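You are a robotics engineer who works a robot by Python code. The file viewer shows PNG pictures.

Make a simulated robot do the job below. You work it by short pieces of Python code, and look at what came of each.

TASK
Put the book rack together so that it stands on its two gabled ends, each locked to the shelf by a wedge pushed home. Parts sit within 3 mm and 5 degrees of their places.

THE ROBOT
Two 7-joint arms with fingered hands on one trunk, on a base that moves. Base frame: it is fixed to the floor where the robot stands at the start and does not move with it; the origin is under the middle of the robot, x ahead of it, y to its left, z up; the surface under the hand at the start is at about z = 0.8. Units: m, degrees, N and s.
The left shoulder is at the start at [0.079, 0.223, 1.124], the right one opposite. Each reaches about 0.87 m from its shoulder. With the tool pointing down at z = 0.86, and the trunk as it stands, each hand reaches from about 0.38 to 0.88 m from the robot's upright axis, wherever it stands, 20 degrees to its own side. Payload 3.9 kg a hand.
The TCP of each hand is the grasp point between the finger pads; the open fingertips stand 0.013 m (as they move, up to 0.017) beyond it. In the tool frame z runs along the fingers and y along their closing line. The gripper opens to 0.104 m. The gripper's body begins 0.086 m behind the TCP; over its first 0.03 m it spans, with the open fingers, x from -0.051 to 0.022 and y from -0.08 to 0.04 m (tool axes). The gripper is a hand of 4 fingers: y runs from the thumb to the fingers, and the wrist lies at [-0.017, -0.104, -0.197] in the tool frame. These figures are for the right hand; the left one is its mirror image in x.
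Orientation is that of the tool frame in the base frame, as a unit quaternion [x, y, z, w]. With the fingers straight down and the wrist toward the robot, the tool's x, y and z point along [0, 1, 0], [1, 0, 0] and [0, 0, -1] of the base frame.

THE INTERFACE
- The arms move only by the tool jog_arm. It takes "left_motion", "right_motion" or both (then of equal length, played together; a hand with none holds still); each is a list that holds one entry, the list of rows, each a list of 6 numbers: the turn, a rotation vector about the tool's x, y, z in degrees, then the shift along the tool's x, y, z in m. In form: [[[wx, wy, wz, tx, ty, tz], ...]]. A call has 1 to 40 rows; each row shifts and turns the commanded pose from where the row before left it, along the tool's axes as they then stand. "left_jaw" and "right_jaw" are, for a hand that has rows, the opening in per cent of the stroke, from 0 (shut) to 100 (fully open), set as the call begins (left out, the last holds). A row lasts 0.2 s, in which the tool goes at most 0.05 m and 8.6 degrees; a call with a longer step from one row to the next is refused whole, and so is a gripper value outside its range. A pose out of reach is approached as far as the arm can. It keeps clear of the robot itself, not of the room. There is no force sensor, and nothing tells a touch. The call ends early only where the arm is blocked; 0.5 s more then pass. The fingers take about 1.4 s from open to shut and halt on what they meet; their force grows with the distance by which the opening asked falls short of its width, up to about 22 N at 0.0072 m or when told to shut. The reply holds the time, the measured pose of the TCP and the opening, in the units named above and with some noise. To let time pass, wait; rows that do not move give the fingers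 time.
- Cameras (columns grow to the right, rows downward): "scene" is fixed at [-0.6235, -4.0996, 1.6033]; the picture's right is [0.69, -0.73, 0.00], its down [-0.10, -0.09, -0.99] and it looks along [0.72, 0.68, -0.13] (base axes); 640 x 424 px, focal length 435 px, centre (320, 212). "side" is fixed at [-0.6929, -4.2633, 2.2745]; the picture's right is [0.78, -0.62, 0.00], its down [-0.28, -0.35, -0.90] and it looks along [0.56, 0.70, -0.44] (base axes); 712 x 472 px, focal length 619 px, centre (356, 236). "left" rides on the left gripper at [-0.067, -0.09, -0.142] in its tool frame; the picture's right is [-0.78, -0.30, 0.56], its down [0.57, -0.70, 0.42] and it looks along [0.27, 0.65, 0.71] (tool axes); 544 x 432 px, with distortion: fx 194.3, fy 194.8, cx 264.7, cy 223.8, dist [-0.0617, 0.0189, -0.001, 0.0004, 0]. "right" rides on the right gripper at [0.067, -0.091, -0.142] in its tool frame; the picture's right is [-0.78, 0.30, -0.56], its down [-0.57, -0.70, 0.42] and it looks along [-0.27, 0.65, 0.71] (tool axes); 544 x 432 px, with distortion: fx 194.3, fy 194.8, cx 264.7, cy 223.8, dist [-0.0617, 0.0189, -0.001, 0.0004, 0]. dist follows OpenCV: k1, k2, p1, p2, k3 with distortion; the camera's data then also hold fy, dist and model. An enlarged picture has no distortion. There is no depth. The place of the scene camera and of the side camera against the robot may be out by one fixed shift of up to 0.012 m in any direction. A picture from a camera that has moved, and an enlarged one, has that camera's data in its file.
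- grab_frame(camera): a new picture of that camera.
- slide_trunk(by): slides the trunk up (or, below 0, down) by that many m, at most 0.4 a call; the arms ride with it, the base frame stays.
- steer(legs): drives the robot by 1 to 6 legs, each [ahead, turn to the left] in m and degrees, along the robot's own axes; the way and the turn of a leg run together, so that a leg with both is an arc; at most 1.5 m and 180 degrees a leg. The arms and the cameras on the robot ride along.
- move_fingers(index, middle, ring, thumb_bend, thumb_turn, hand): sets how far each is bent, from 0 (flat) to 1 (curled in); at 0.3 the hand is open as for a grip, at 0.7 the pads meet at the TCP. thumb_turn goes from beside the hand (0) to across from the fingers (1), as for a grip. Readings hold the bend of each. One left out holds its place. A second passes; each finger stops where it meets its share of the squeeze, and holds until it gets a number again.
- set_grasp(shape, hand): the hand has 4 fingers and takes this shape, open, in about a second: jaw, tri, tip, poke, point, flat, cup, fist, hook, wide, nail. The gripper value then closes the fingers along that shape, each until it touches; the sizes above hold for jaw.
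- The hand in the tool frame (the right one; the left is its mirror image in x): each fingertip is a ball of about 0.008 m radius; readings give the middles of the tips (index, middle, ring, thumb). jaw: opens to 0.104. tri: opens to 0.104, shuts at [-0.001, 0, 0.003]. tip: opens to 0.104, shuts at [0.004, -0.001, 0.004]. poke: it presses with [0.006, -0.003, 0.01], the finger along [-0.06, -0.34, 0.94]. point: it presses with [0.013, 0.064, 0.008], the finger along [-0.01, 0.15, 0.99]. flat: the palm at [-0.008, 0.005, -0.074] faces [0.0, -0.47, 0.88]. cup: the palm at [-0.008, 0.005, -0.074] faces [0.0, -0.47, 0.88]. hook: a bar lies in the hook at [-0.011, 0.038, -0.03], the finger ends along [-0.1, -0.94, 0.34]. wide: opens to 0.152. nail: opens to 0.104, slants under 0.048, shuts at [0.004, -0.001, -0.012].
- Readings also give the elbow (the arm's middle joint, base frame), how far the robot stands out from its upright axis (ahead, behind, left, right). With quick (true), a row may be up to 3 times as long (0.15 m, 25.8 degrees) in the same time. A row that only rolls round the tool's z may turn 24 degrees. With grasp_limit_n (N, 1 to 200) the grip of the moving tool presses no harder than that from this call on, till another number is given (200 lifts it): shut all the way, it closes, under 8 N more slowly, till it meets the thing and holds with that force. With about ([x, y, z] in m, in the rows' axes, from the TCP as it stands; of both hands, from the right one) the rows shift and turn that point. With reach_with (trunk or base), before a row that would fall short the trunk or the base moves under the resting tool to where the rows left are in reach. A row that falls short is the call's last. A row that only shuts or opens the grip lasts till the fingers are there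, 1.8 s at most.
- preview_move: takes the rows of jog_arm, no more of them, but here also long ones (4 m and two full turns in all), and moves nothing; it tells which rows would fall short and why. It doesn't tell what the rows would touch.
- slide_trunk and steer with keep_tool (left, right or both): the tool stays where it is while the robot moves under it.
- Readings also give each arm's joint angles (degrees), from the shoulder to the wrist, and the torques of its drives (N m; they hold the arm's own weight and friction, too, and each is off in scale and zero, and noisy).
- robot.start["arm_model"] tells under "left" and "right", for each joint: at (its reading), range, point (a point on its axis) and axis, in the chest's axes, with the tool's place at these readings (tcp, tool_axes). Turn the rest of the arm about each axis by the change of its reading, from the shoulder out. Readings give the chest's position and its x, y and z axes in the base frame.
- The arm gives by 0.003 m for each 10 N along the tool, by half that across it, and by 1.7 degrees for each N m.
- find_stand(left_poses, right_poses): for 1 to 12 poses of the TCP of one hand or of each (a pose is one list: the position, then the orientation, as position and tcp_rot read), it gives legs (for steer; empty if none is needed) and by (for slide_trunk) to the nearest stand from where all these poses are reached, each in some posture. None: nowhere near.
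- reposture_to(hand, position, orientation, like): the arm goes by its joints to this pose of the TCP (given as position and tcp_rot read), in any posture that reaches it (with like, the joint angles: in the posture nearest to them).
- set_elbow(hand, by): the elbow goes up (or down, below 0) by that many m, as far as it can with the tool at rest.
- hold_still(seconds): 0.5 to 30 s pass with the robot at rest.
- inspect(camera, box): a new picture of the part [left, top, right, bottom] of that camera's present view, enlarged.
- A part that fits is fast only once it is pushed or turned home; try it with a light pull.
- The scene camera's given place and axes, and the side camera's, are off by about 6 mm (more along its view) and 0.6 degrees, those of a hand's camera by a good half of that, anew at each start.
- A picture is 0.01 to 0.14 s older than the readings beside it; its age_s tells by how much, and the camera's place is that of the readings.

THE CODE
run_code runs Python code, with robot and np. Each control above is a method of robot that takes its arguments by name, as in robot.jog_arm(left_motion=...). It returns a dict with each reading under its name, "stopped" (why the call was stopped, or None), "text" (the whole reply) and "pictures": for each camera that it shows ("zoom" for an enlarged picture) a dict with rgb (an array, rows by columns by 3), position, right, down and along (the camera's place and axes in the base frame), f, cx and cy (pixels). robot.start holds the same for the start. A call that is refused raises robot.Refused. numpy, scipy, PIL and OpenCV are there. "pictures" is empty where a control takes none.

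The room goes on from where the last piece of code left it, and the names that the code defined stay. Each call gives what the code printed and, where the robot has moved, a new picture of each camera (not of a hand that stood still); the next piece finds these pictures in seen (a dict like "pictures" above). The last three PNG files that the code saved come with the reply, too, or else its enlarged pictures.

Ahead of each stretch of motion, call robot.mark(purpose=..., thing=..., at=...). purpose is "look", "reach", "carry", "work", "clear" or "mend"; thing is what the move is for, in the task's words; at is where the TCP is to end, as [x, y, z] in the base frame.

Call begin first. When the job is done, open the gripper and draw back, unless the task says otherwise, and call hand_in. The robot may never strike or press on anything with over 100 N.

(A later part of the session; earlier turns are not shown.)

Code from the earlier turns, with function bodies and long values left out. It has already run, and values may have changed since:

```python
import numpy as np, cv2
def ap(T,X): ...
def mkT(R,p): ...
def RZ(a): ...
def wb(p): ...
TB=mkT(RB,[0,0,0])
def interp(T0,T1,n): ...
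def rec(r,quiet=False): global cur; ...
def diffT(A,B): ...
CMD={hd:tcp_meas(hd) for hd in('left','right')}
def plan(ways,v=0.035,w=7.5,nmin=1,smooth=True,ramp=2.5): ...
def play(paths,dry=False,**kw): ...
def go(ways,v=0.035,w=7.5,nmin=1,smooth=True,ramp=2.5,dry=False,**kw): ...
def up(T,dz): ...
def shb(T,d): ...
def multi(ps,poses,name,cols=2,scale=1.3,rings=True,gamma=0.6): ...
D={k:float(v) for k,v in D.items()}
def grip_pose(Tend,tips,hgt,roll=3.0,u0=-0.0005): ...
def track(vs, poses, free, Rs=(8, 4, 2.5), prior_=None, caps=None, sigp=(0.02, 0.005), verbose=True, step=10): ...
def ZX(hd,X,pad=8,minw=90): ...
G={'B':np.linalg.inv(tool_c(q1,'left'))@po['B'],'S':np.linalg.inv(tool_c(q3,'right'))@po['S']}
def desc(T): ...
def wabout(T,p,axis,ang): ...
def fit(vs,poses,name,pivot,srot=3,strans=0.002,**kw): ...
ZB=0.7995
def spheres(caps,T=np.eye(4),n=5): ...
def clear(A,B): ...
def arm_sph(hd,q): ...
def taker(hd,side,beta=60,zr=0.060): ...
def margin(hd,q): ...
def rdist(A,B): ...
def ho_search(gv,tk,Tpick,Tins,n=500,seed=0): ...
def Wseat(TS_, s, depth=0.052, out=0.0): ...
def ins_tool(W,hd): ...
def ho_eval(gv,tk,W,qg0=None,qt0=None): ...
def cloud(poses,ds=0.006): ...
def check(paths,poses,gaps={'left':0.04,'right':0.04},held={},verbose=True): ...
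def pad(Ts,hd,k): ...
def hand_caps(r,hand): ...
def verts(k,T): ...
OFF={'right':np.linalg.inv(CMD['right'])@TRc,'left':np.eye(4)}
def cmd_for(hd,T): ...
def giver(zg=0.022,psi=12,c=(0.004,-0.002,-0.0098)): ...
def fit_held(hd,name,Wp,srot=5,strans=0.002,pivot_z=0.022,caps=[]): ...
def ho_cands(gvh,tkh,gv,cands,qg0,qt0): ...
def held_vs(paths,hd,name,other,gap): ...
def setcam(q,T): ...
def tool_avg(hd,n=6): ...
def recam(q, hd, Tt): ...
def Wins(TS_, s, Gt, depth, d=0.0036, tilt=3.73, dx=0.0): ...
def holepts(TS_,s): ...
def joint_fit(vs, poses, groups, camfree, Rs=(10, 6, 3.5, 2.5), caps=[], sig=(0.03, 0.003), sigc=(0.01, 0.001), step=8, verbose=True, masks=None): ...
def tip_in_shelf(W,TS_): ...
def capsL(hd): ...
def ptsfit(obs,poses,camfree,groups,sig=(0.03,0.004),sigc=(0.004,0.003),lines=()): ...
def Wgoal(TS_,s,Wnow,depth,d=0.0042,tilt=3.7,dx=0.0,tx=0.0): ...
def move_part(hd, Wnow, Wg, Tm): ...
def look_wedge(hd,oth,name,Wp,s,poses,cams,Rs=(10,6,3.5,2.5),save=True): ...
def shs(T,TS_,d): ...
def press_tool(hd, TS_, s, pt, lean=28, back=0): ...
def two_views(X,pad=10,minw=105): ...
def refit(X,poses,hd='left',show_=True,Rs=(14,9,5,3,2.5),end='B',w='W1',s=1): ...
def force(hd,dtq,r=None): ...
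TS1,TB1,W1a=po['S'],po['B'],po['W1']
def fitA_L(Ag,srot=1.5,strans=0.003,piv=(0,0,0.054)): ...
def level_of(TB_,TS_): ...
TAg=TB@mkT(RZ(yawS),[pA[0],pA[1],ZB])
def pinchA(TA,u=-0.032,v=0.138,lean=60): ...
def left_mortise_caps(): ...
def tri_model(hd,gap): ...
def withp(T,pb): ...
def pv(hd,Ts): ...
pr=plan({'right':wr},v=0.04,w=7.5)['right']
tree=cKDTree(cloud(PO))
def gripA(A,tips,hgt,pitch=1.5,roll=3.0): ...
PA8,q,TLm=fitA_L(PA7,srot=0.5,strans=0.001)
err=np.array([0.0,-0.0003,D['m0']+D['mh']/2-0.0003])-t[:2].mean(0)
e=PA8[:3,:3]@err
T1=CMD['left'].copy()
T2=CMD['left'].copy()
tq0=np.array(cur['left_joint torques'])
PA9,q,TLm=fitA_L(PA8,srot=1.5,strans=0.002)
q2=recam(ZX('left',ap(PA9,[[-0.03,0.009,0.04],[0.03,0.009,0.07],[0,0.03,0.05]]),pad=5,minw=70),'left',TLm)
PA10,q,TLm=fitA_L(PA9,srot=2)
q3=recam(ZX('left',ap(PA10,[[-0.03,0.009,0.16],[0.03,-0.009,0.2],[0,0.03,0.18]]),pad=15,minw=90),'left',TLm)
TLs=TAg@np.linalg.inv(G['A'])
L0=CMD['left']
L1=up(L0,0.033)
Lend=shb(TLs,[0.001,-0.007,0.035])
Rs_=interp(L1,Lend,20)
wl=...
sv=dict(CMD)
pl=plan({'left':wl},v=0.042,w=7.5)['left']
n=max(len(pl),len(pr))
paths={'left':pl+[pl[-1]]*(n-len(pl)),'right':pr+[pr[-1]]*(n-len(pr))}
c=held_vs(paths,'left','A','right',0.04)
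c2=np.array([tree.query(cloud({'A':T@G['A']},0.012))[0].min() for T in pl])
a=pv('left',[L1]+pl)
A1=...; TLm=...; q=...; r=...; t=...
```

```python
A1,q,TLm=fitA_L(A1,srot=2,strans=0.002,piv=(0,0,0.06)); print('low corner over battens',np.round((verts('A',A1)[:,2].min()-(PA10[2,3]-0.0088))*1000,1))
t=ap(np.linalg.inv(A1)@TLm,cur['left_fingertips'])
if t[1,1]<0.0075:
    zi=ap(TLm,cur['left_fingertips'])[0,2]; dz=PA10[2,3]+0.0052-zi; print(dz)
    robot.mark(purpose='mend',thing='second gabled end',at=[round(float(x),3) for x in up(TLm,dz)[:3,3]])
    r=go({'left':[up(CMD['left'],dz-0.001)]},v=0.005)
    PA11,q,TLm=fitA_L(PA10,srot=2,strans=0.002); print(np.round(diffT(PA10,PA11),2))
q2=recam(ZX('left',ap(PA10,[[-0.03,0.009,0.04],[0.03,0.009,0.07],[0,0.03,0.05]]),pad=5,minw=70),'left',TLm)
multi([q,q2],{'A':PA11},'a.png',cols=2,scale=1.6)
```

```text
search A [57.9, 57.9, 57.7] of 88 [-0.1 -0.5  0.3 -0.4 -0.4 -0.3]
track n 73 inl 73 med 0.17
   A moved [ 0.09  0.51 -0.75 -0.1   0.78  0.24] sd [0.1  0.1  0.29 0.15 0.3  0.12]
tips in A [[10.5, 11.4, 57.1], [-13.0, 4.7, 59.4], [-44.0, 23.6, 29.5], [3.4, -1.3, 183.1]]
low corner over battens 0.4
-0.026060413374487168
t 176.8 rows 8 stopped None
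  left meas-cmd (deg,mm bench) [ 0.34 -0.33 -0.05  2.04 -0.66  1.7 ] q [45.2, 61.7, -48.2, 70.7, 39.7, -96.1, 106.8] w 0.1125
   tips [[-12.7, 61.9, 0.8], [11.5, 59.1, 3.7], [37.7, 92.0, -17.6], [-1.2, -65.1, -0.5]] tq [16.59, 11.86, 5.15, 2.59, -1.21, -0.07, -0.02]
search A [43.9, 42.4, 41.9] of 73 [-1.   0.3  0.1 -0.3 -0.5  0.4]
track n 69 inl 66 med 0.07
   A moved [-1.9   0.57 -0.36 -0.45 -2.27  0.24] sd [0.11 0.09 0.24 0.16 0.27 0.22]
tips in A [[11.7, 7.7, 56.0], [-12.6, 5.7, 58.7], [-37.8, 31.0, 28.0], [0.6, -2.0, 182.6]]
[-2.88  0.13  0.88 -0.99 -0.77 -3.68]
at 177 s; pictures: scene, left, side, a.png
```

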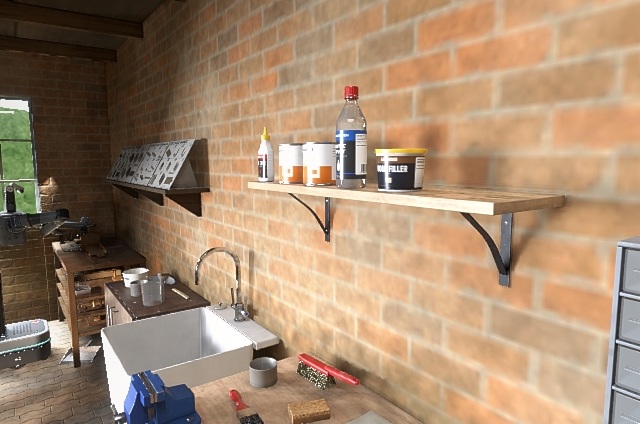

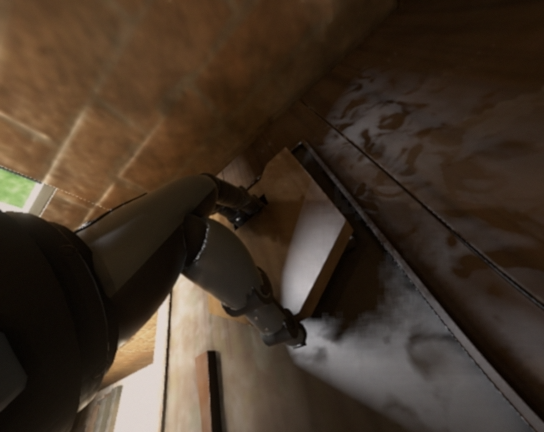

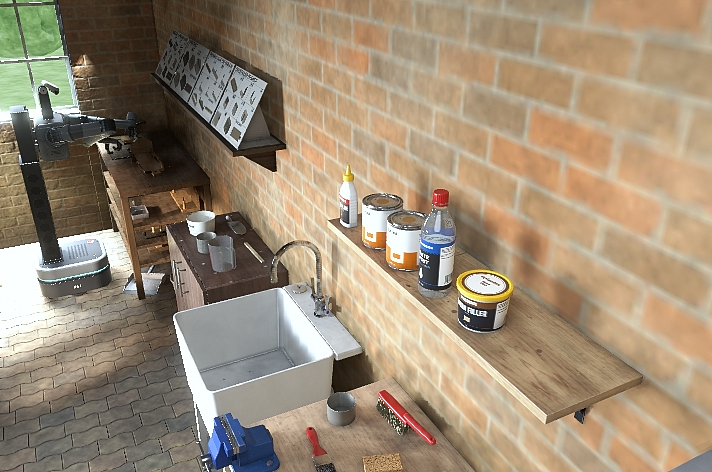

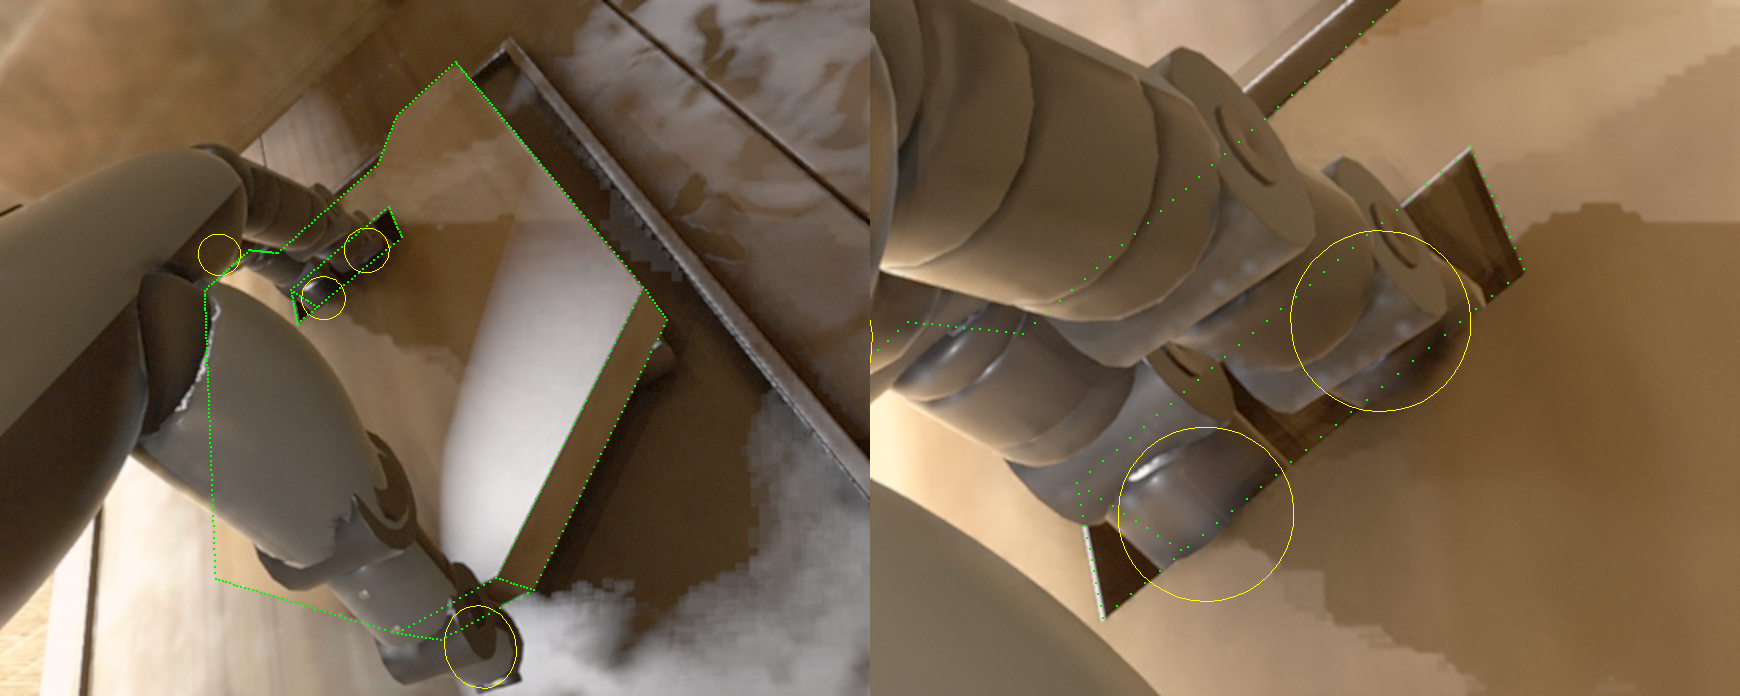

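```python
r=robot.move_fingers(thumb_bend=0.12,hand='left'); rec(r,True); print(r['clock'],r['left_bend'],r['left_fingertips'])
PA12,q,TLm=fitA_L(PA10,srot=2,strans=0.002); print(np.round(diffT(PA10,PA12),2))
multi([q],{'A':PA12},'a.png',cols=1,scale=1.4)
```

```text
177.7 [0.31, 0.34, 0.05, 0.07, 0.97] [[-0.0122, 0.059, 0.0021], [0.0123, 0.0538, 0.0054], [0.0377, 0.092, -0.0176], [-0.0002, -0.0708, -0.0027]]
search A [38.4, 37.3, 36.2] of 78 [ 0.1 -0.  -1.3 -0.9  0.1  2.9]
track n 72 inl 72 med 0.07
   A moved [ 0.31  1.38  1.4  -2.4  -0.35  1.83] sd [0.1  0.08 0.22 0.14 0.22 0.13]
tips in A [[11.4, 5.9, 53.9], [-13.3, 3.8, 58.9], [-37.2, 29.3, 21.4], [-1.0, 7.3, 183.8]]
[ 0.47 -0.07  1.34 -3.06 -4.83 -0.07]
at 178 s; pictures: scene, left, side, a.png
```

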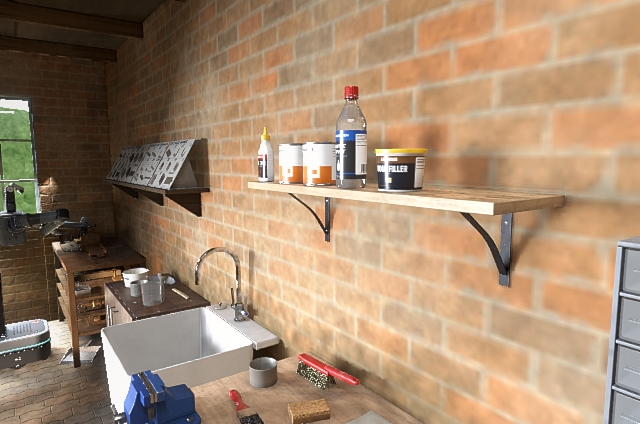

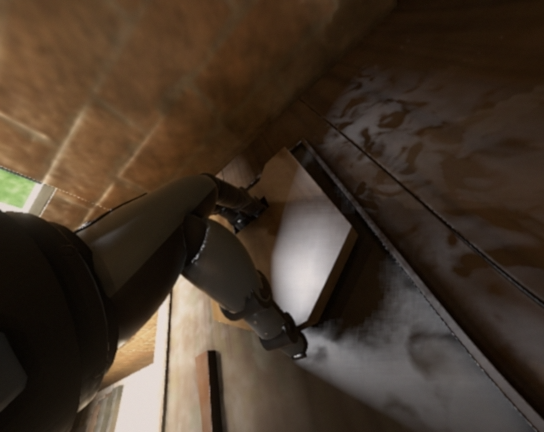

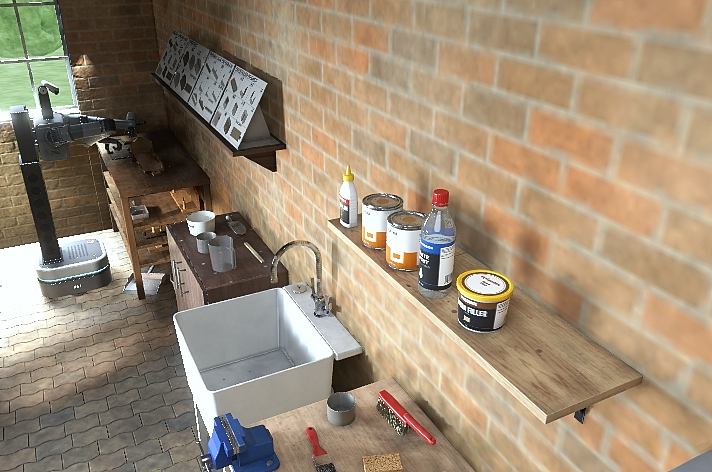

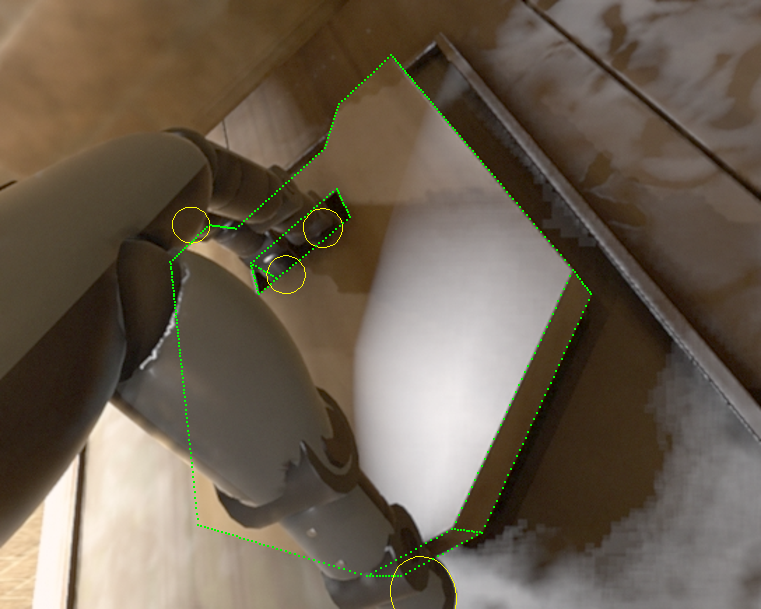

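```python
r=robot.move_fingers(index=0.30,middle=0.312,thumb_bend=0.11,hand='left'); rec(r,True); print(r['clock'],r['left_bend'],r['left_fingertips'])
PA13,q,TLm=fitA_L(PA12,srot=1,strans=0.001); print(np.round(diffT(PA12,PA13),2))
def gripM(A,mt,hgt,pitch=2.3,roll=0.0,u0=0.0005):
    # middle fingertip in the centre of the mortise, thumb on the centre of the flat top
    T=grip_pose(A,[mt,mt],hgt,roll=roll,u0=u0); c=ap(T,[mt])[0]
    T=min((wabout(T,c,A[:3,0],s*pitch) for s in(1,-1)),key=lambda T:ap(T,[[0,-0.06,0]])[0][2])
    return min((wabout(T,c,A[:3,1],a) for a in np.arange(-8,8.1,0.5)),key=lambda T:abs(ap(np.linalg.inv(A)@T,[[-0.001,-0.068,0]])[0][0]-0.002))
mt=np.array(cur['left_fingertips'][1]); TgA=gripM(PA13,mt,0.003); print(np.round(diffT(TLm,TgA),1),np.round(ap(np.linalg.inv(PA13)@TgA,cur['left_fingertips'])*1000,1))
```

```text
179.0 [0.3, 0.32, 0.05, 0.0, 0.97] [[-0.0119, 0.0608, 0.0018], [0.0109, 0.0575, 0.0048], [0.0377, 0.092, -0.0176], [0.0007, -0.0772, -0.0064]]
search A [50.7, 50.7, 49.6] of 84 [-0.1 -0.1  0.2  0.3 -0.1 -0.4]
track n 74 inl 74 med 0.07
   A moved [ 0.21  0.06 -0.14 -0.05  0.04 -1.41] sd [0.12 0.09 0.23 0.15 0.23 0.17]
tips in A [[11.1, 5.8, 53.4], [-11.8, 4.0, 56.5], [-37.1, 28.9, 22.6], [-1.8, 10.5, 191.6]]
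[ 0.06 -0.04 -0.01  0.18  1.79 -0.2 ]
[ 0.7 -3.2 -4.3  7.7  2.3 -0.9] [[ 23.5   6.1  52.7]
 [  0.5   3.   54.1]
 [-23.6  26.8  18.5]
 [  0.1   8.8 189.5]]
at 179 s; pictures: scene, left, side, 935_zoom.png
```

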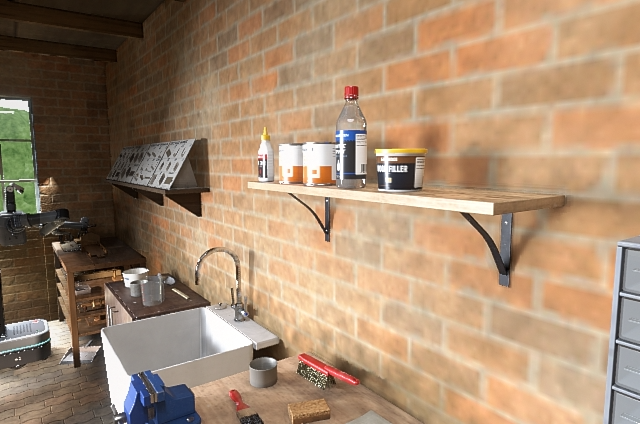

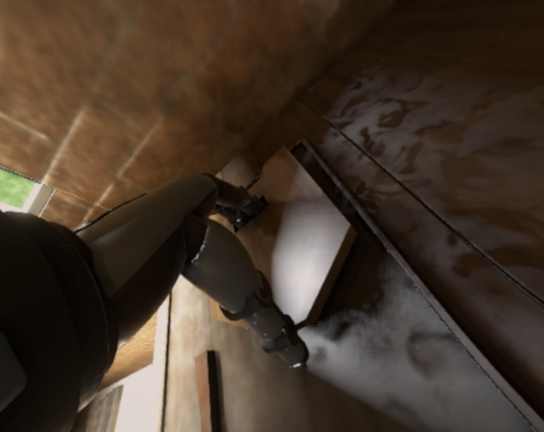

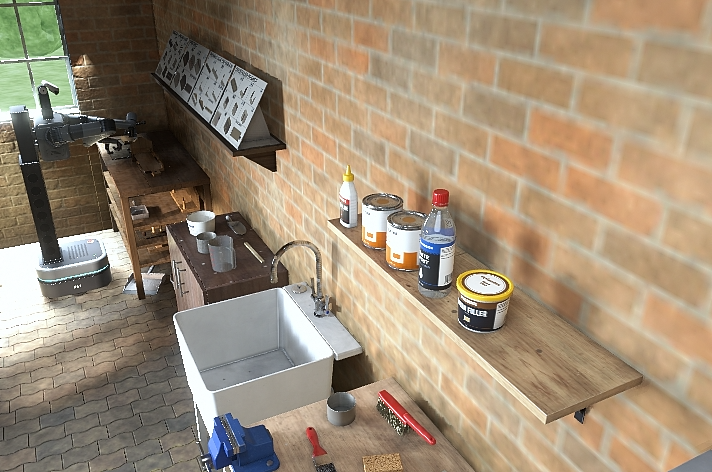

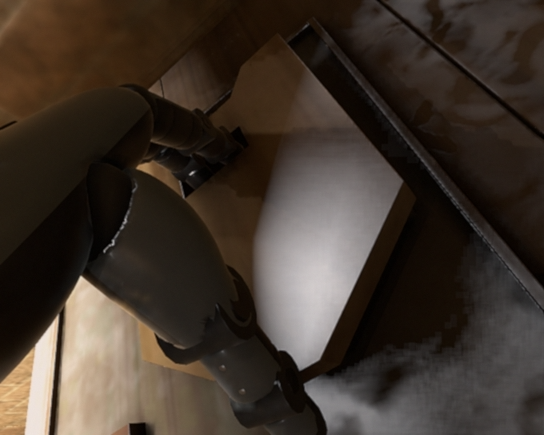

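```python
TgA=gripM(PA13,mt,0.003); TgA[:3,3]+=PA13[:3,2]*0.0015
OFF['left']=np.linalg.inv(CMD['left'])@TLm
r=go({'left':[shb(CMD['left'],[0,0.0005,0.012]),cmd_for('left',up(TgA,0.017))]},v=0.007,w=2.5)
r=robot.move_fingers(index=0.135,ring=0.135,hand='left'); rec(r,True); print(r['clock'],r['left_bend'],r['left_fingertips'])
PA14,q,TLm=fitA_L(PA13,srot=1,strans=0.001); print(np.round(diffT(PA13,PA14),2))
multi([q],{'A':PA14},'a.png',cols=1,scale=1.4)
```

```text
t 180.7 rows 7 stopped None
  left meas-cmd (deg,mm bench) [-0.12 -0.11  0.1   0.6  -0.57  1.25] q [43.6, 64.4, -46.5, 74.9, 38.9, -93.1, 105.6] w 0.1177
   tips [[-12.2, 58.9, 2.4], [11.0, 58.3, 4.3], [37.7, 92.0, -17.6], [0.2, -72.8, -4.6]] tq [16.82, 12.47, 5.75, 2.74, -1.34, 0.04, 0.05]
181.6 [0.25, 0.31, 0.13, 0.13, 0.97] [[-0.0133, 0.0644, 0.0001], [0.011, 0.0583, 0.0043], [0.0375, 0.0818, -0.0104], [0.0002, -0.0728, -0.0046]]
search A [63.7, 63.7, 63.6] of 98 [ 0.2 -0.2  0.2 -0.2 -0.3  0.8]
track n 84 inl 78 med 0.10
   A moved [-0.34  0.32 -0.11 -0.3   0.4   0.93] sd [0.12 0.08 0.21 0.14 0.22 0.13]
tips in A [[25.2, 24.3, 49.4], [0.5, 19.9, 53.4], [-24.1, 35.5, 28.5], [1.0, 23.9, 185.2]]
[-0.11 -0.06  0.14 -0.22 -1.78  0.33]
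at 182 s; pictures: scene, left, side, a.png
```

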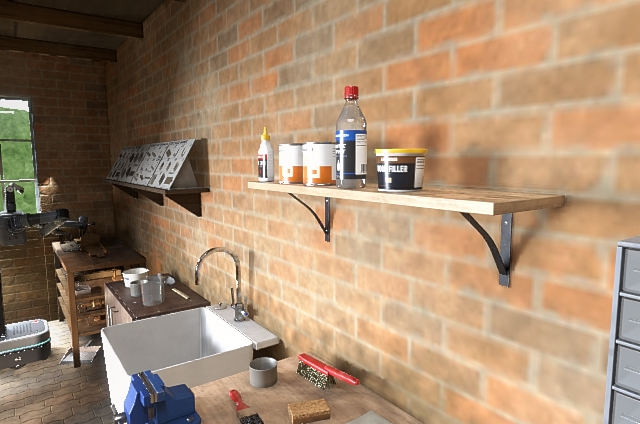

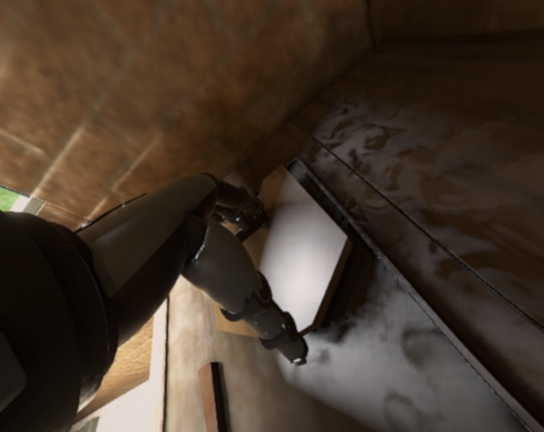

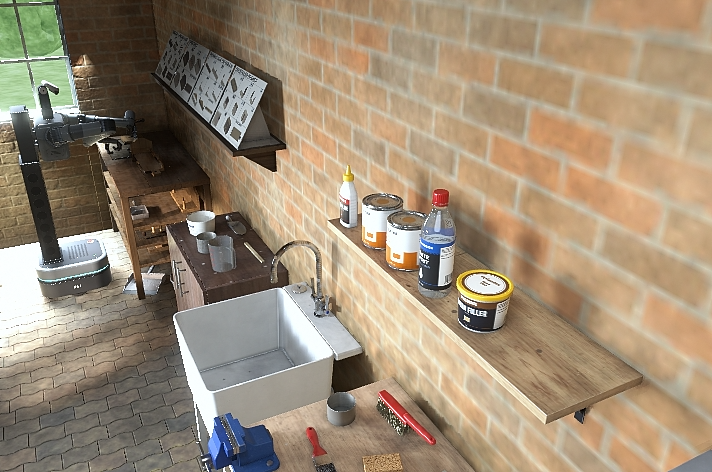

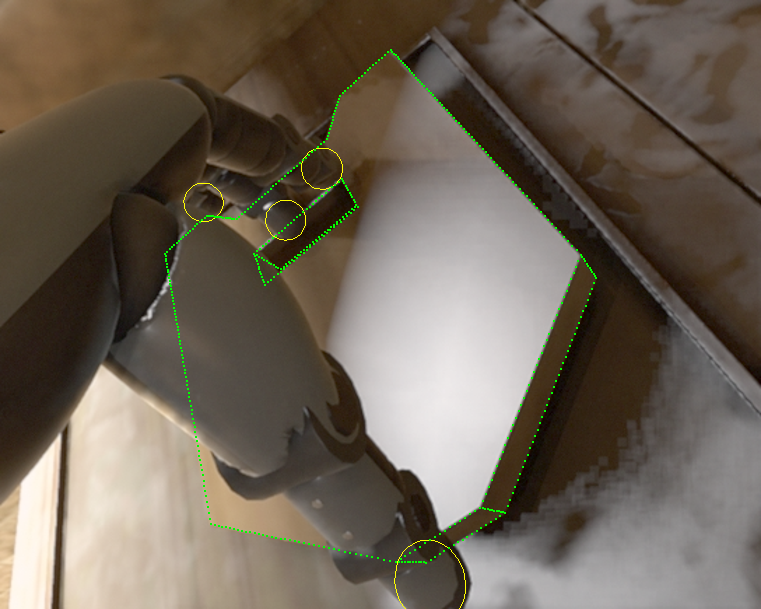

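```python
for i in range(3):
    r=robot.move_fingers(index=0.135,hand='left') if i==0 else robot.hold_still(seconds=0.8)
    rec(r,True); print(r['clock'],r['left_bend'],r['left_fingertips'])
    if r['left_fingertips'][0][2]<-0.0075: break
TLm=tool_avg('left'); print(np.round(ap(np.linalg.inv(PA14)@TLm,cur['left_fingertips'])*1000,1))
```

```text
182.5 [0.23, 0.31, 0.13, 0.13, 0.97] [[-0.0128, 0.0679, -0.001], [0.011, 0.0583, 0.0043], [0.0375, 0.0818, -0.0104], [0.0002, -0.0728, -0.0046]]
183.3 [0.2, 0.31, 0.13, 0.12, 0.97] [[-0.0141, 0.0722, -0.0036], [0.011, 0.0583, 0.0043], [0.0375, 0.0818, -0.0104], [0.0007, -0.0741, -0.0047]]
184.1 [0.14, 0.31, 0.13, 0.11, 0.97] [[-0.0139, 0.0783, -0.0081], [0.011, 0.0583, 0.0043], [0.0375, 0.0818, -0.0104], [0.0007, -0.0741, -0.0047]]
[[ 26.9  33.1  35.9]
 [  0.5  20.   53.4]
 [-24.1  35.6  28.5]
 [  0.4  24.1 186.5]]
at 184 s; pictures: scene, left, side
```

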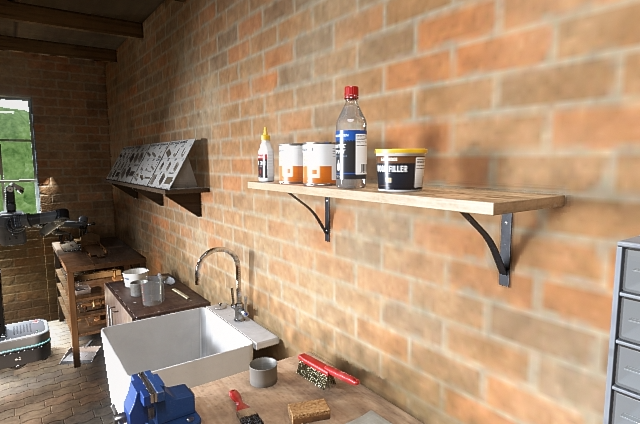

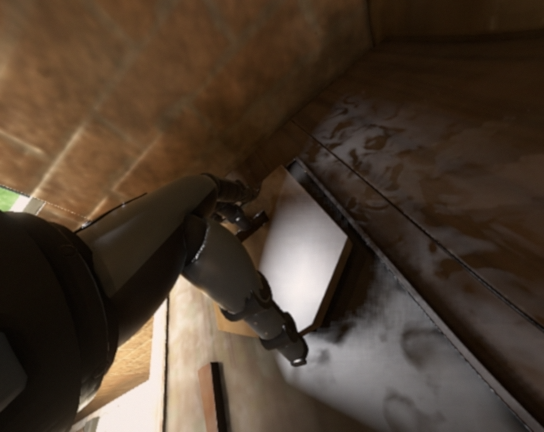

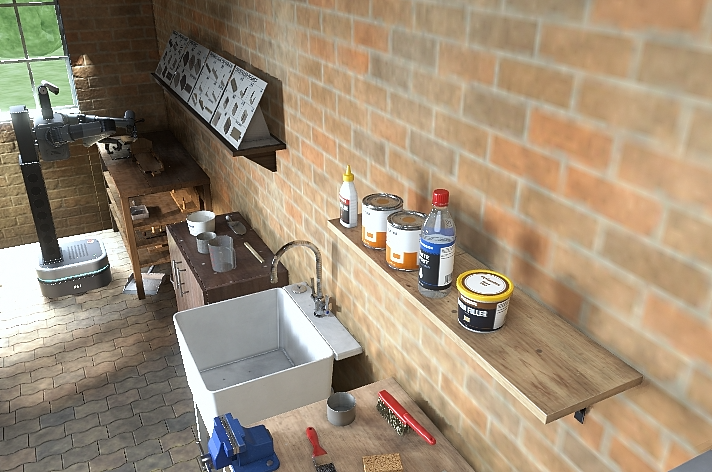

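```python
mt=np.array(cur['left_fingertips'][1]); TgA=gripM(PA14,mt,0.0033,roll=-2.0); TgA[:3,3]+=PA14[:3,2]*0.0012
print(np.round(ap(np.linalg.inv(PA14)@TgA,cur['left_fingertips'])*1000,1))
OFF['left']=np.linalg.inv(CMD['left'])@TLm; tq0=np.array(cur['left_joint torques'])
r=go({'left':[cmd_for('left',up(TgA,0.012)),cmd_for('left',TgA)]},v=0.005,w=2)
PA15,q,TLm=fitA_L(PA14,srot=1,strans=0.001); print(np.round(diffT(PA14,PA15),2),force('left',np.array(cur['left_joint torques'])-tq0))
t=ap(np.linalg.inv(PA15)@TLm,cur['left_fingertips'])
if t[1,1]<0.005 and t[3,1]<0.0095:
    r=robot.move_fingers(middle=0.55,thumb_bend=0.5,hand='left'); rec(r,True); print(r['clock'],r['left_bend'],r['left_fingertips'])
    PA15,q,TLm=fitA_L(PA15,srot=1.5,strans=0.002); print(np.round(diffT(PA14,PA15),2))
q2=recam(ZX('left',ap(PA15,[[-0.03,0.009,0.04],[0.03,0.009,0.07],[0,0.03,0.05]]),pad=5,minw=70),'left',TLm)
multi([q,q2],{'A':PA15},'a.png',cols=2,scale=1.6)
```

```text
[[ 26.4  17.4  37.8]
 [  0.5   3.3  55.3]
 [-24.6  18.   30.3]
 [  0.    7.3 188.3]]
t 185.6 rows 6 stopped None
  left meas-cmd (deg,mm bench) [ 0.12 -0.02  0.26  0.03 -1.73  1.43] q [41.3, 64.2, -46.3, 76.2, 37.2, -90.8, 108.6] w 0.1398
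   tips [[-15.1, 80.5, -8.2], [11.0, 58.3, 4.3], [37.5, 81.8, -10.4], [0.7, -74.1, -4.7]] tq [16.05, 12.65, 5.93, 3.04, -1.45, 0.15, 0.03]
search A [55.6, 55.4, 55.3] of 89 [ 0.1 -0.5  0.1 -0.2  0.   0.1]
track n 79 inl 76 med 0.09
   A moved [-0.02  0.46 -0.2  -0.57  0.24  0.23] sd [0.1  0.08 0.19 0.14 0.2  0.11]
tips in A [[27.9, 18.3, 36.5], [0.7, 3.9, 56.1], [-24.5, 18.6, 31.3], [0.5, 7.6, 189.2]]
[ 0.05  0.1  -0.01 -0.3  -0.37  0.33] [ 0.8  0.6 -0.8]
186.9 [0.12, 0.31, 0.13, 0.0, 0.96] [[-0.0144, 0.0815, -0.0092], [0.011, 0.0583, 0.0043], [0.0375, 0.0818, -0.0104], [-0.0021, -0.0647, -0.0004]]
search A [50.1, 49.1, 45.8] of 87 [-0.2  0.6  0.5  0.6  0.3 -1.3]
track n 75 inl 71 med 0.05
   A moved [ 0.21  0.77 -0.5  -1.95 -0.93 -1.35] sd [0.11 0.09 0.17 0.14 0.21 0.11]
tips in A [[27.7, 19.6, 39.0], [0.7, 4.2, 59.1], [-24.0, 18.8, 33.6], [1.6, 4.6, 182.9]]
[ 0.05  0.08  1.32 -2.34  2.18 -0.5 ]
at 187 s; pictures: scene, left, side, a.png
```

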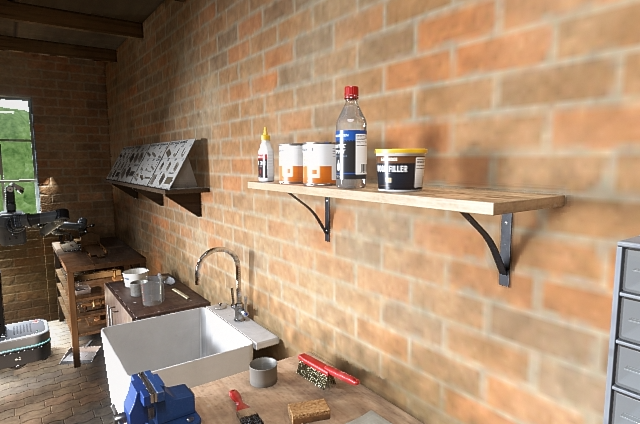

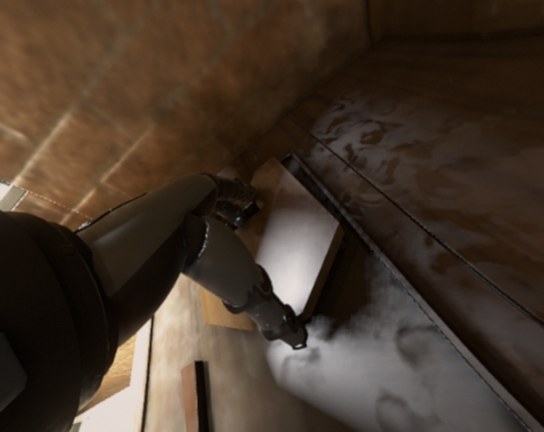

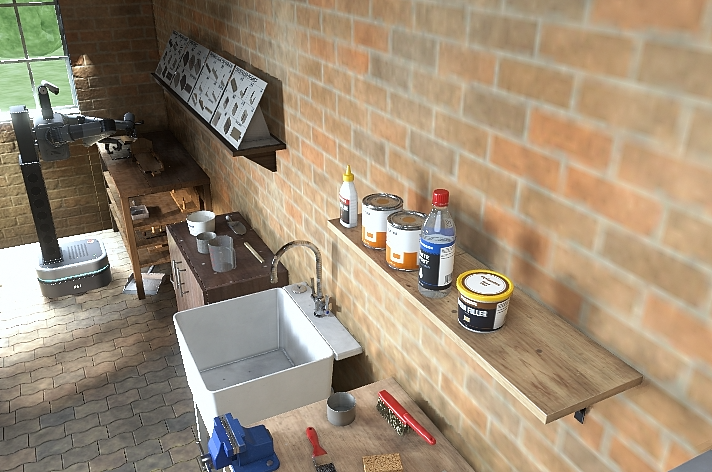

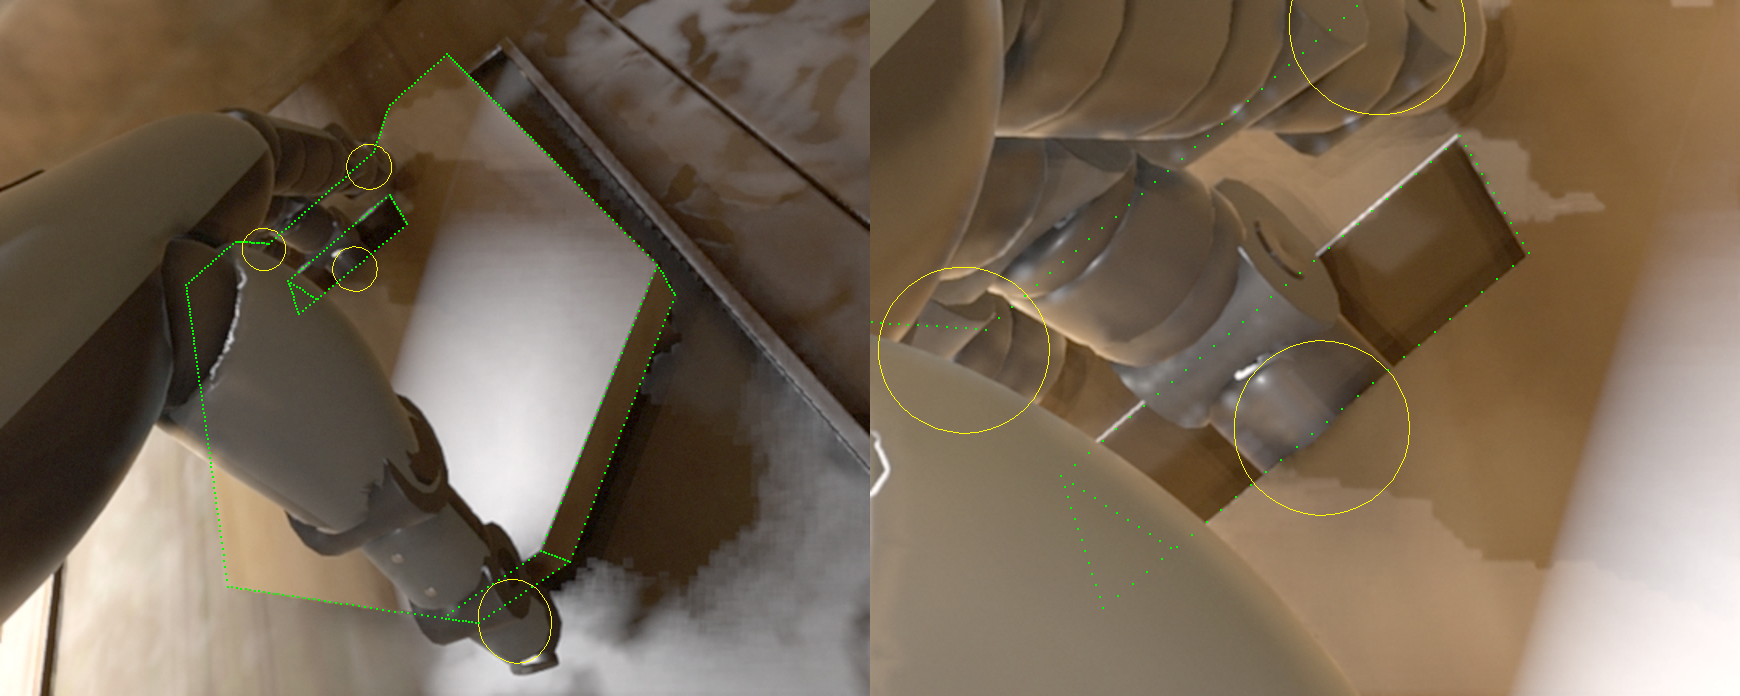

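```python
G['A']=np.linalg.inv(TLm)@PA15; TLs=TAg@np.linalg.inv(G['A'])
def carry_paths(Lfrom,Gh):
    TLs=TAg@np.linalg.inv(Gh); Lend=shb(TLs,[0.001,-0.007,0.035]); Rs_=interp(Lfrom,Lend,20)
    def atlow(T,x,y,low):
        T=withp(T,[x,y,1.0]); return up(T,ZB+low-verts('A',T@Gh)[:,2].min())
    wl=[atlow(Rs_[3],0.712,0.55,0.045),atlow(Rs_[9],0.71,0.51,0.05),atlow(Rs_[14],0.70,0.44,0.075),atlow(Rs_[17],0.685,0.35,0.16),atlow(Rs_[19],0.68,0.24,0.213),atlow(Lend,0.69,0.07,0.217),withp(Lend,[0.722,-0.14,1.07]),shb(Lend,[-0.002,0.028,0.055]),Lend]
    sv=dict(CMD); CMD['left']=Lfrom; pl=plan({'left':wl},v=0.04,w=7)['left']; CMD.update(sv)
    n=max(len(pl),len(pr)); paths={'left':pl+[pl[-1]]*(n-len(pl)),'right':pr+[pr[-1]]*(n-len(pr))}
    G['A']=Gh; c=held_vs(paths,'left','A','right',0.04); c2=np.array([tree.query(cloud({'A':T@Gh},0.012))[0].min() for T in pl])
    print(len(pl),c.min(),np.round(c2*1000).astype(int).tolist(),[int(1000*(verts('A',T@Gh)[:,2].min()-ZB)) for T in pl])
    a=pv('left',[Lfrom]+pl); print(a)
    return paths,a.startswith('every') and c.min()>25 and c2.min()>0.028 and len(pl)<=40
L1=up(CMD['left'],0.017); paths,ok=carry_paths(L1,G['A'])
if ok:
    robot.mark(purpose='carry',thing='second gabled end',at=[round(float(x),3) for x in TLs[:3,3]])
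    r=go({'left':[L1]},v=0.004)
    TLm=tool_avg('left',2); A1,q,TLm=fitA_L(TLm@G['A'],srot=3,strans=0.002,piv=(0,0,0.06))
    dd=diffT(TLm@G['A'],A1); low=verts('A',A1)[:,2].min()-(PA15[2,3]-0.0088); print('shift in hand',np.round(dd,2),'low',low); multi([q],{'A':A1},'b.png',cols=1,scale=1.4)
    t=ap(np.linalg.inv(A1)@TLm,cur['left_fingertips'])
    if np.abs(dd[:3]).max()<6 and t[1,1]<0.006 and t[3,1]<0.0065 and low>0.004:
        G['A']=np.linalg.inv(TLm)@A1
        r=play(paths)
        TLm=tool_avg('left',2); A2,q,TLm=fitA_L(TLm@G['A'],srot=4,strans=0.003,piv=(0,0,0.06)); print(desc(A2))
        qR=ZX('right',np.r_[verts('A',A2),holepts(TS1,-1)],pad=15)
        multi([q,qR],{'A':A2,'S':TS1},'a.png',cols=2,scale=1.6)
```

```text
33 38.0 [49, 52, 63, 73, 78, 77, 71, 60, 46, 50, 59, 85, 120, 158, 177, 161, 123, 85, 55, 41, 45, 63, 94, 127, 130, 121, 109, 96, 79, 64, 52, 35, 31] [37, 39, 43, 45, 45, 46, 47, 50, 56, 63, 74, 97, 125, 152, 174, 194, 209, 213, 215, 216, 216, 216, 213, 204, 192, 178, 162, 144, 123, 96, 63, 42, 35]
every row is in reach
t 188.5 rows 7 stopped None
  left meas-cmd (deg,mm bench) [-0.04 -0.11  0.24  0.86 -1.27 -0.03] q [42.0, 65.1, -45.2, 77.1, 37.9, -92.4, 107.6] w 0.1321
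   tips [[-15.5, 80.6, -10.5], [11.0, 58.3, 4.3], [37.5, 81.8, -10.4], [-2.1, -64.7, -0.4]] tq [17.89, 13.24, 6.65, 3.23, -1.79, -0.02, 0.05]
search A [52.4, 52.2, 52.2] of 84 [ 0.  -0.5  1.7 -0.  -0.6 -0.1]
track n 76 inl 73 med 0.08
   A moved [-0.18  0.43 -0.81 -0.41  0.22  0.35] sd [0.1  0.09 0.16 0.15 0.19 0.11]
tips in A [[28.9, 20.7, 39.8], [0.8, 4.4, 58.8], [-23.7, 19.5, 33.4], [1.7, 4.4, 182.6]]
shift in hand [-0.09 -0.87 -0.05  0.08 -0.28 -0.37] low 0.013846736571993312
t 196.7 rows 33 stopped None
  left meas-cmd (deg,mm bench) [ 0.28  0.14  0.18  3.46 -0.74  0.94] q [67.8, 8.9, -51.9, 69.3, 74.7, -52.2, 153.2] w 0.131
   tips [[-15.5, 80.6, -10.5], [10.5, 58.8, 3.3], [37.5, 81.8, -10.4], [-1.0, -63.4, -1.2]] tq [20.25, 3.0, 6.89, 7.44, -0.69, 1.47, -0.07]
  right meas-cmd (deg,mm bench) [ 0.03  0.03  0.1   1.2  -1.39  0.96] q [-16.9, 58.5, 31.9, 121.7, 108.7, -60.3, -109.1] w 0.0319
   tips [[9.9, 23.1, -10.7], [-10.6, -3.3, -45.5], [-30.0, -7.6, -53.3], [0.1, -26.0, -12.9]] tq [5.55, 10.79, 7.31, 2.68, 0.04, 0.63, 0.08]
search A [48.0, 47.3, 46.9] of 86 [ 0.7  0.2 -0.2  0.5 -0.6 -1.1]
track n 75 inl 67 med 0.30
   A moved [-0.06 -0.08  0.16  0.17 -0.07 -0.17] sd [0.14 0.09 0.19 0.15 0.23 0.11]
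tips in A [[28.4, 21.1, 40.9], [0.8, 6.1, 59.6], [-24.2, 19.8, 34.4], [-0.1, 7.2, 182.4]]
yaw 5.63 tiltX 0.81 rollY 0.22 pos(b) [ 742.9 -253.   835. ]
at 197 s; pictures: scene, right, left, side, b.png, a.png
```

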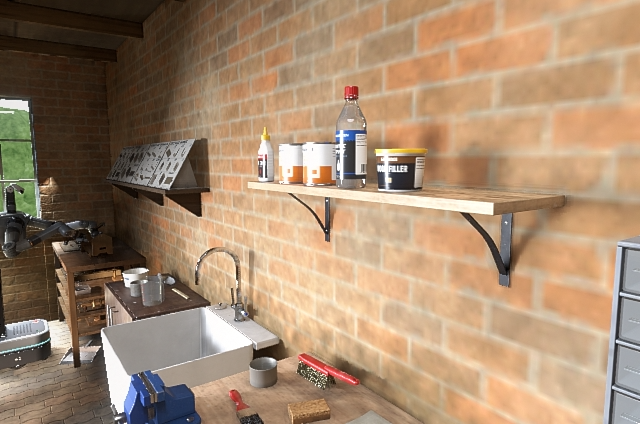

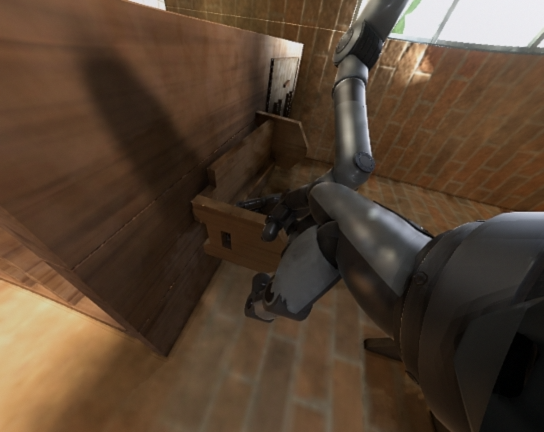

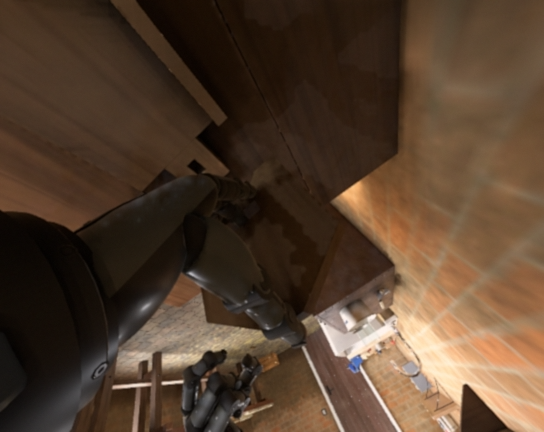

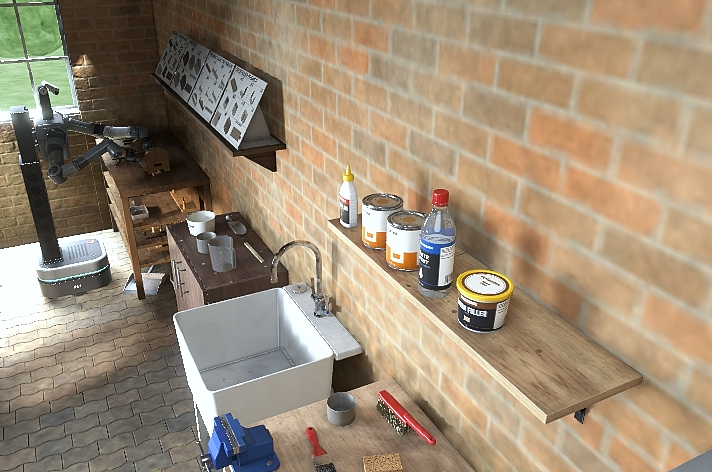

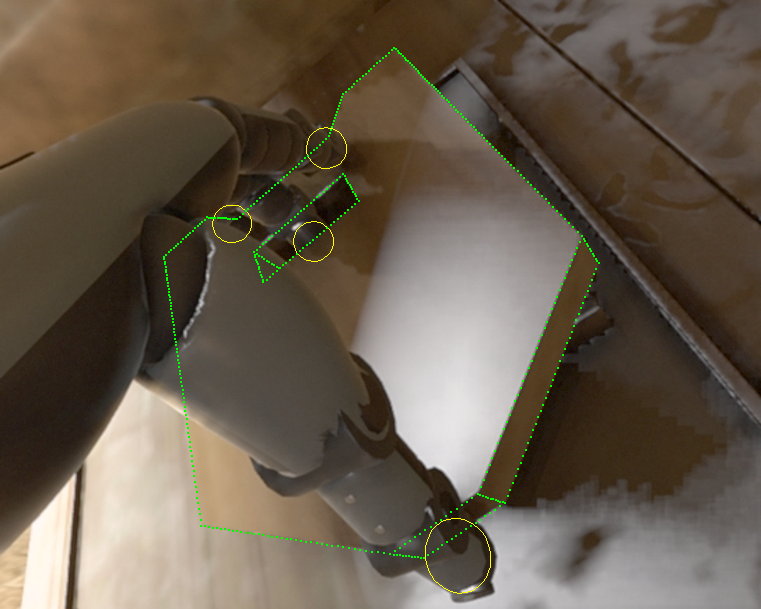

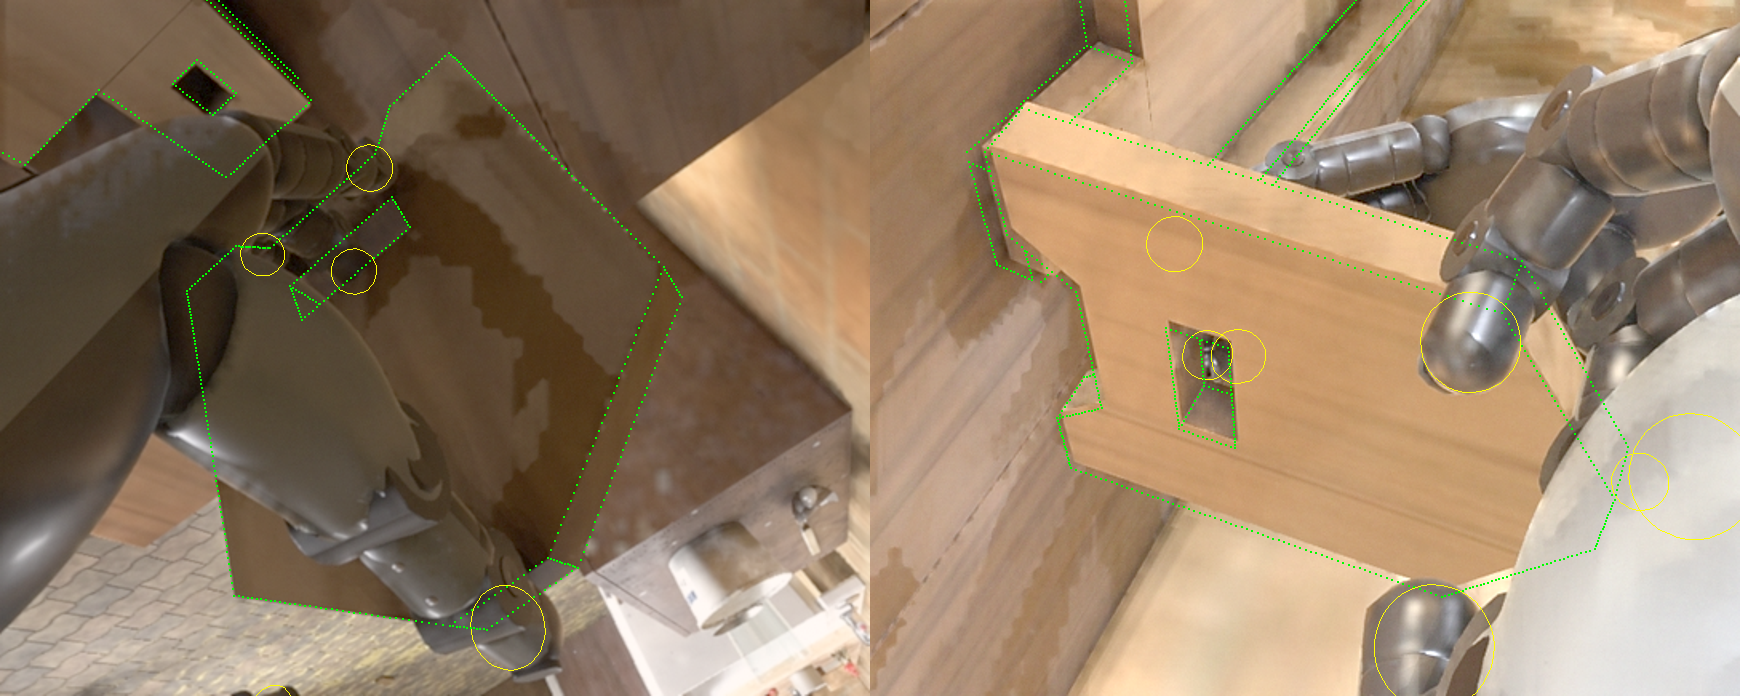

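```python
def targetA(TS_,gap=0.011):
    TB_=TS_@np.linalg.inv(TS1)@TB1; TSl,e=level_of(TB_,TS_); tip=wb(ap(TSl,[[0,-0.2124,0]])[0]); p=tip+RZ(e[0])@[0,-0.0088-gap,0]
    return TB@mkT(RZ(e[0]),[p[0],p[1],ZB])
def lookAS(Ag,Sg,show_=True):
    TLm=tool_avg('left',3); q=recam(ZX('left',verts('A',Ag),pad=12),'left',TLm); q2=recam(ZX('left',ap(Sg,[[x,y,0.009] for x in(-0.065,0.065) for y in(-0.212,-0.08)]),pad=10),'left',TLm)
    cp=hand_caps(cur,'left')
    S=track([(q2,['S']),(q,['S'])],{'S':Sg,'A':Ag},['S'],Rs=(8,5,3,2.5),sigp=(0.004,0.003),caps=cp)['S']
    A=fit([q],{'A':Ag},'A',np.array([0,0,0.06]),srot=1,strans=0.0015)
    print('S',desc(S)); print('A',desc(A),'tips',np.round(ap(np.linalg.inv(A)@TLm,cur['left_fingertips'])[[1,3]]*1000,1).tolist())
    if show_: multi([q,q2],{'A':A,'S':S},'a.png',cols=2,scale=1.6,rings=False)
    return A,S,TLm
A2,S2,TLm=lookAS(A2,TS1)
TAg=targetA(S2); print('target',desc(TAg),np.round(diffT(A2,TAg),2))
dd=diffT(A2,TAg)
if np.abs(dd[:3]).max()<4 and np.abs(dd[3:5]).max()<14:
    M=TAg@np.linalg.inv(A2)@CMD['left']
    robot.mark(purpose='carry',thing='second gabled end',at=[round(float(x),3) for x in M[:3,3]])
    r=go({'left':[shb(M,[0,-0.002,0.018]),up(M,0.004)]},v=0.008,w=2)
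    A3,S3,TLm=lookAS(up(TAg,0.004),S2); print(np.round(diffT(A3,targetA(S3)),2))
```

```text
track n 73 inl 57 med 0.36
   S moved [-0.05 -0.17  0.08 -1.02  0.5   1.88] sd [0.21 0.19 0.07 0.21 0.25 0.56]
search A [49.1, 48.7, 48.3] of 87 [ 0.3 -0.4 -0.3  0.2 -0.1 -0.3]
track n 80 inl 69 med 0.25
   A moved [-0.09  0.33  0.27 -0.86 -0.27  0.17] sd [0.12 0.08 0.18 0.14 0.19 0.1 ]
S yaw 4.71 tiltX 7.29 rollY 0.08 pos(b) [718.2 -19.7 835.1]
A yaw 5.60 tiltX 1.05 rollY 0.19 pos(b) [ 742.7 -253.   834.8] tips [[1.0, 6.3, 59.8], [0.3, 8.0, 182.6]]
target yaw 4.71 tiltX 0.00 rollY 0.00 pos(b) [ 736.8 -245.5  799.5] [ -1.03  -0.28  -0.89  -5.94   7.54 -35.32]
t 198.3 rows 7 stopped None
  left meas-cmd (deg,mm bench) [ 0.01 -0.07  0.17  3.03 -0.64  0.08] q [63.6, 10.5, -53.8, 71.4, 75.0, -48.8, 150.4] w 0.131
   tips [[-15.5, 80.6, -10.5], [10.5, 58.8, 3.3], [37.5, 81.8, -10.4], [-1.0, -63.4, -1.2]] tq [19.92, 2.06, 6.85, 7.32, -0.65, 1.48, -0.08]
track n 53 inl 37 med 0.34
   S moved [-0.02 -0.18  0.02 -0.17 -0.7  -1.72] sd [0.22 0.2  0.09 0.22 0.34 0.54]
search A [45.1, 44.3, 42.7] of 85 [-0.3 -0.2  0.2 -0.7  1.1 -0.9]
track n 75 inl 69 med 0.13
   A moved [ 0.05  0.   -0.28 -0.17 -1.08 -1.09] sd [0.12 0.08 0.2  0.13 0.22 0.1 ]
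S yaw 4.73 tiltX 7.27 rollY -0.10 pos(b) [718.  -20.2 833.3]
A yaw 4.64 tiltX -0.27 rollY -0.20 pos(b) [ 736.2 -245.9  801.5] tips [[1.0, 6.2, 59.8], [0.1, 8.0, 182.6]]
[ 0.25  0.22  0.08  0.53 -0.1  -2.04]
at 198 s; pictures: scene, left, side, a.png
```

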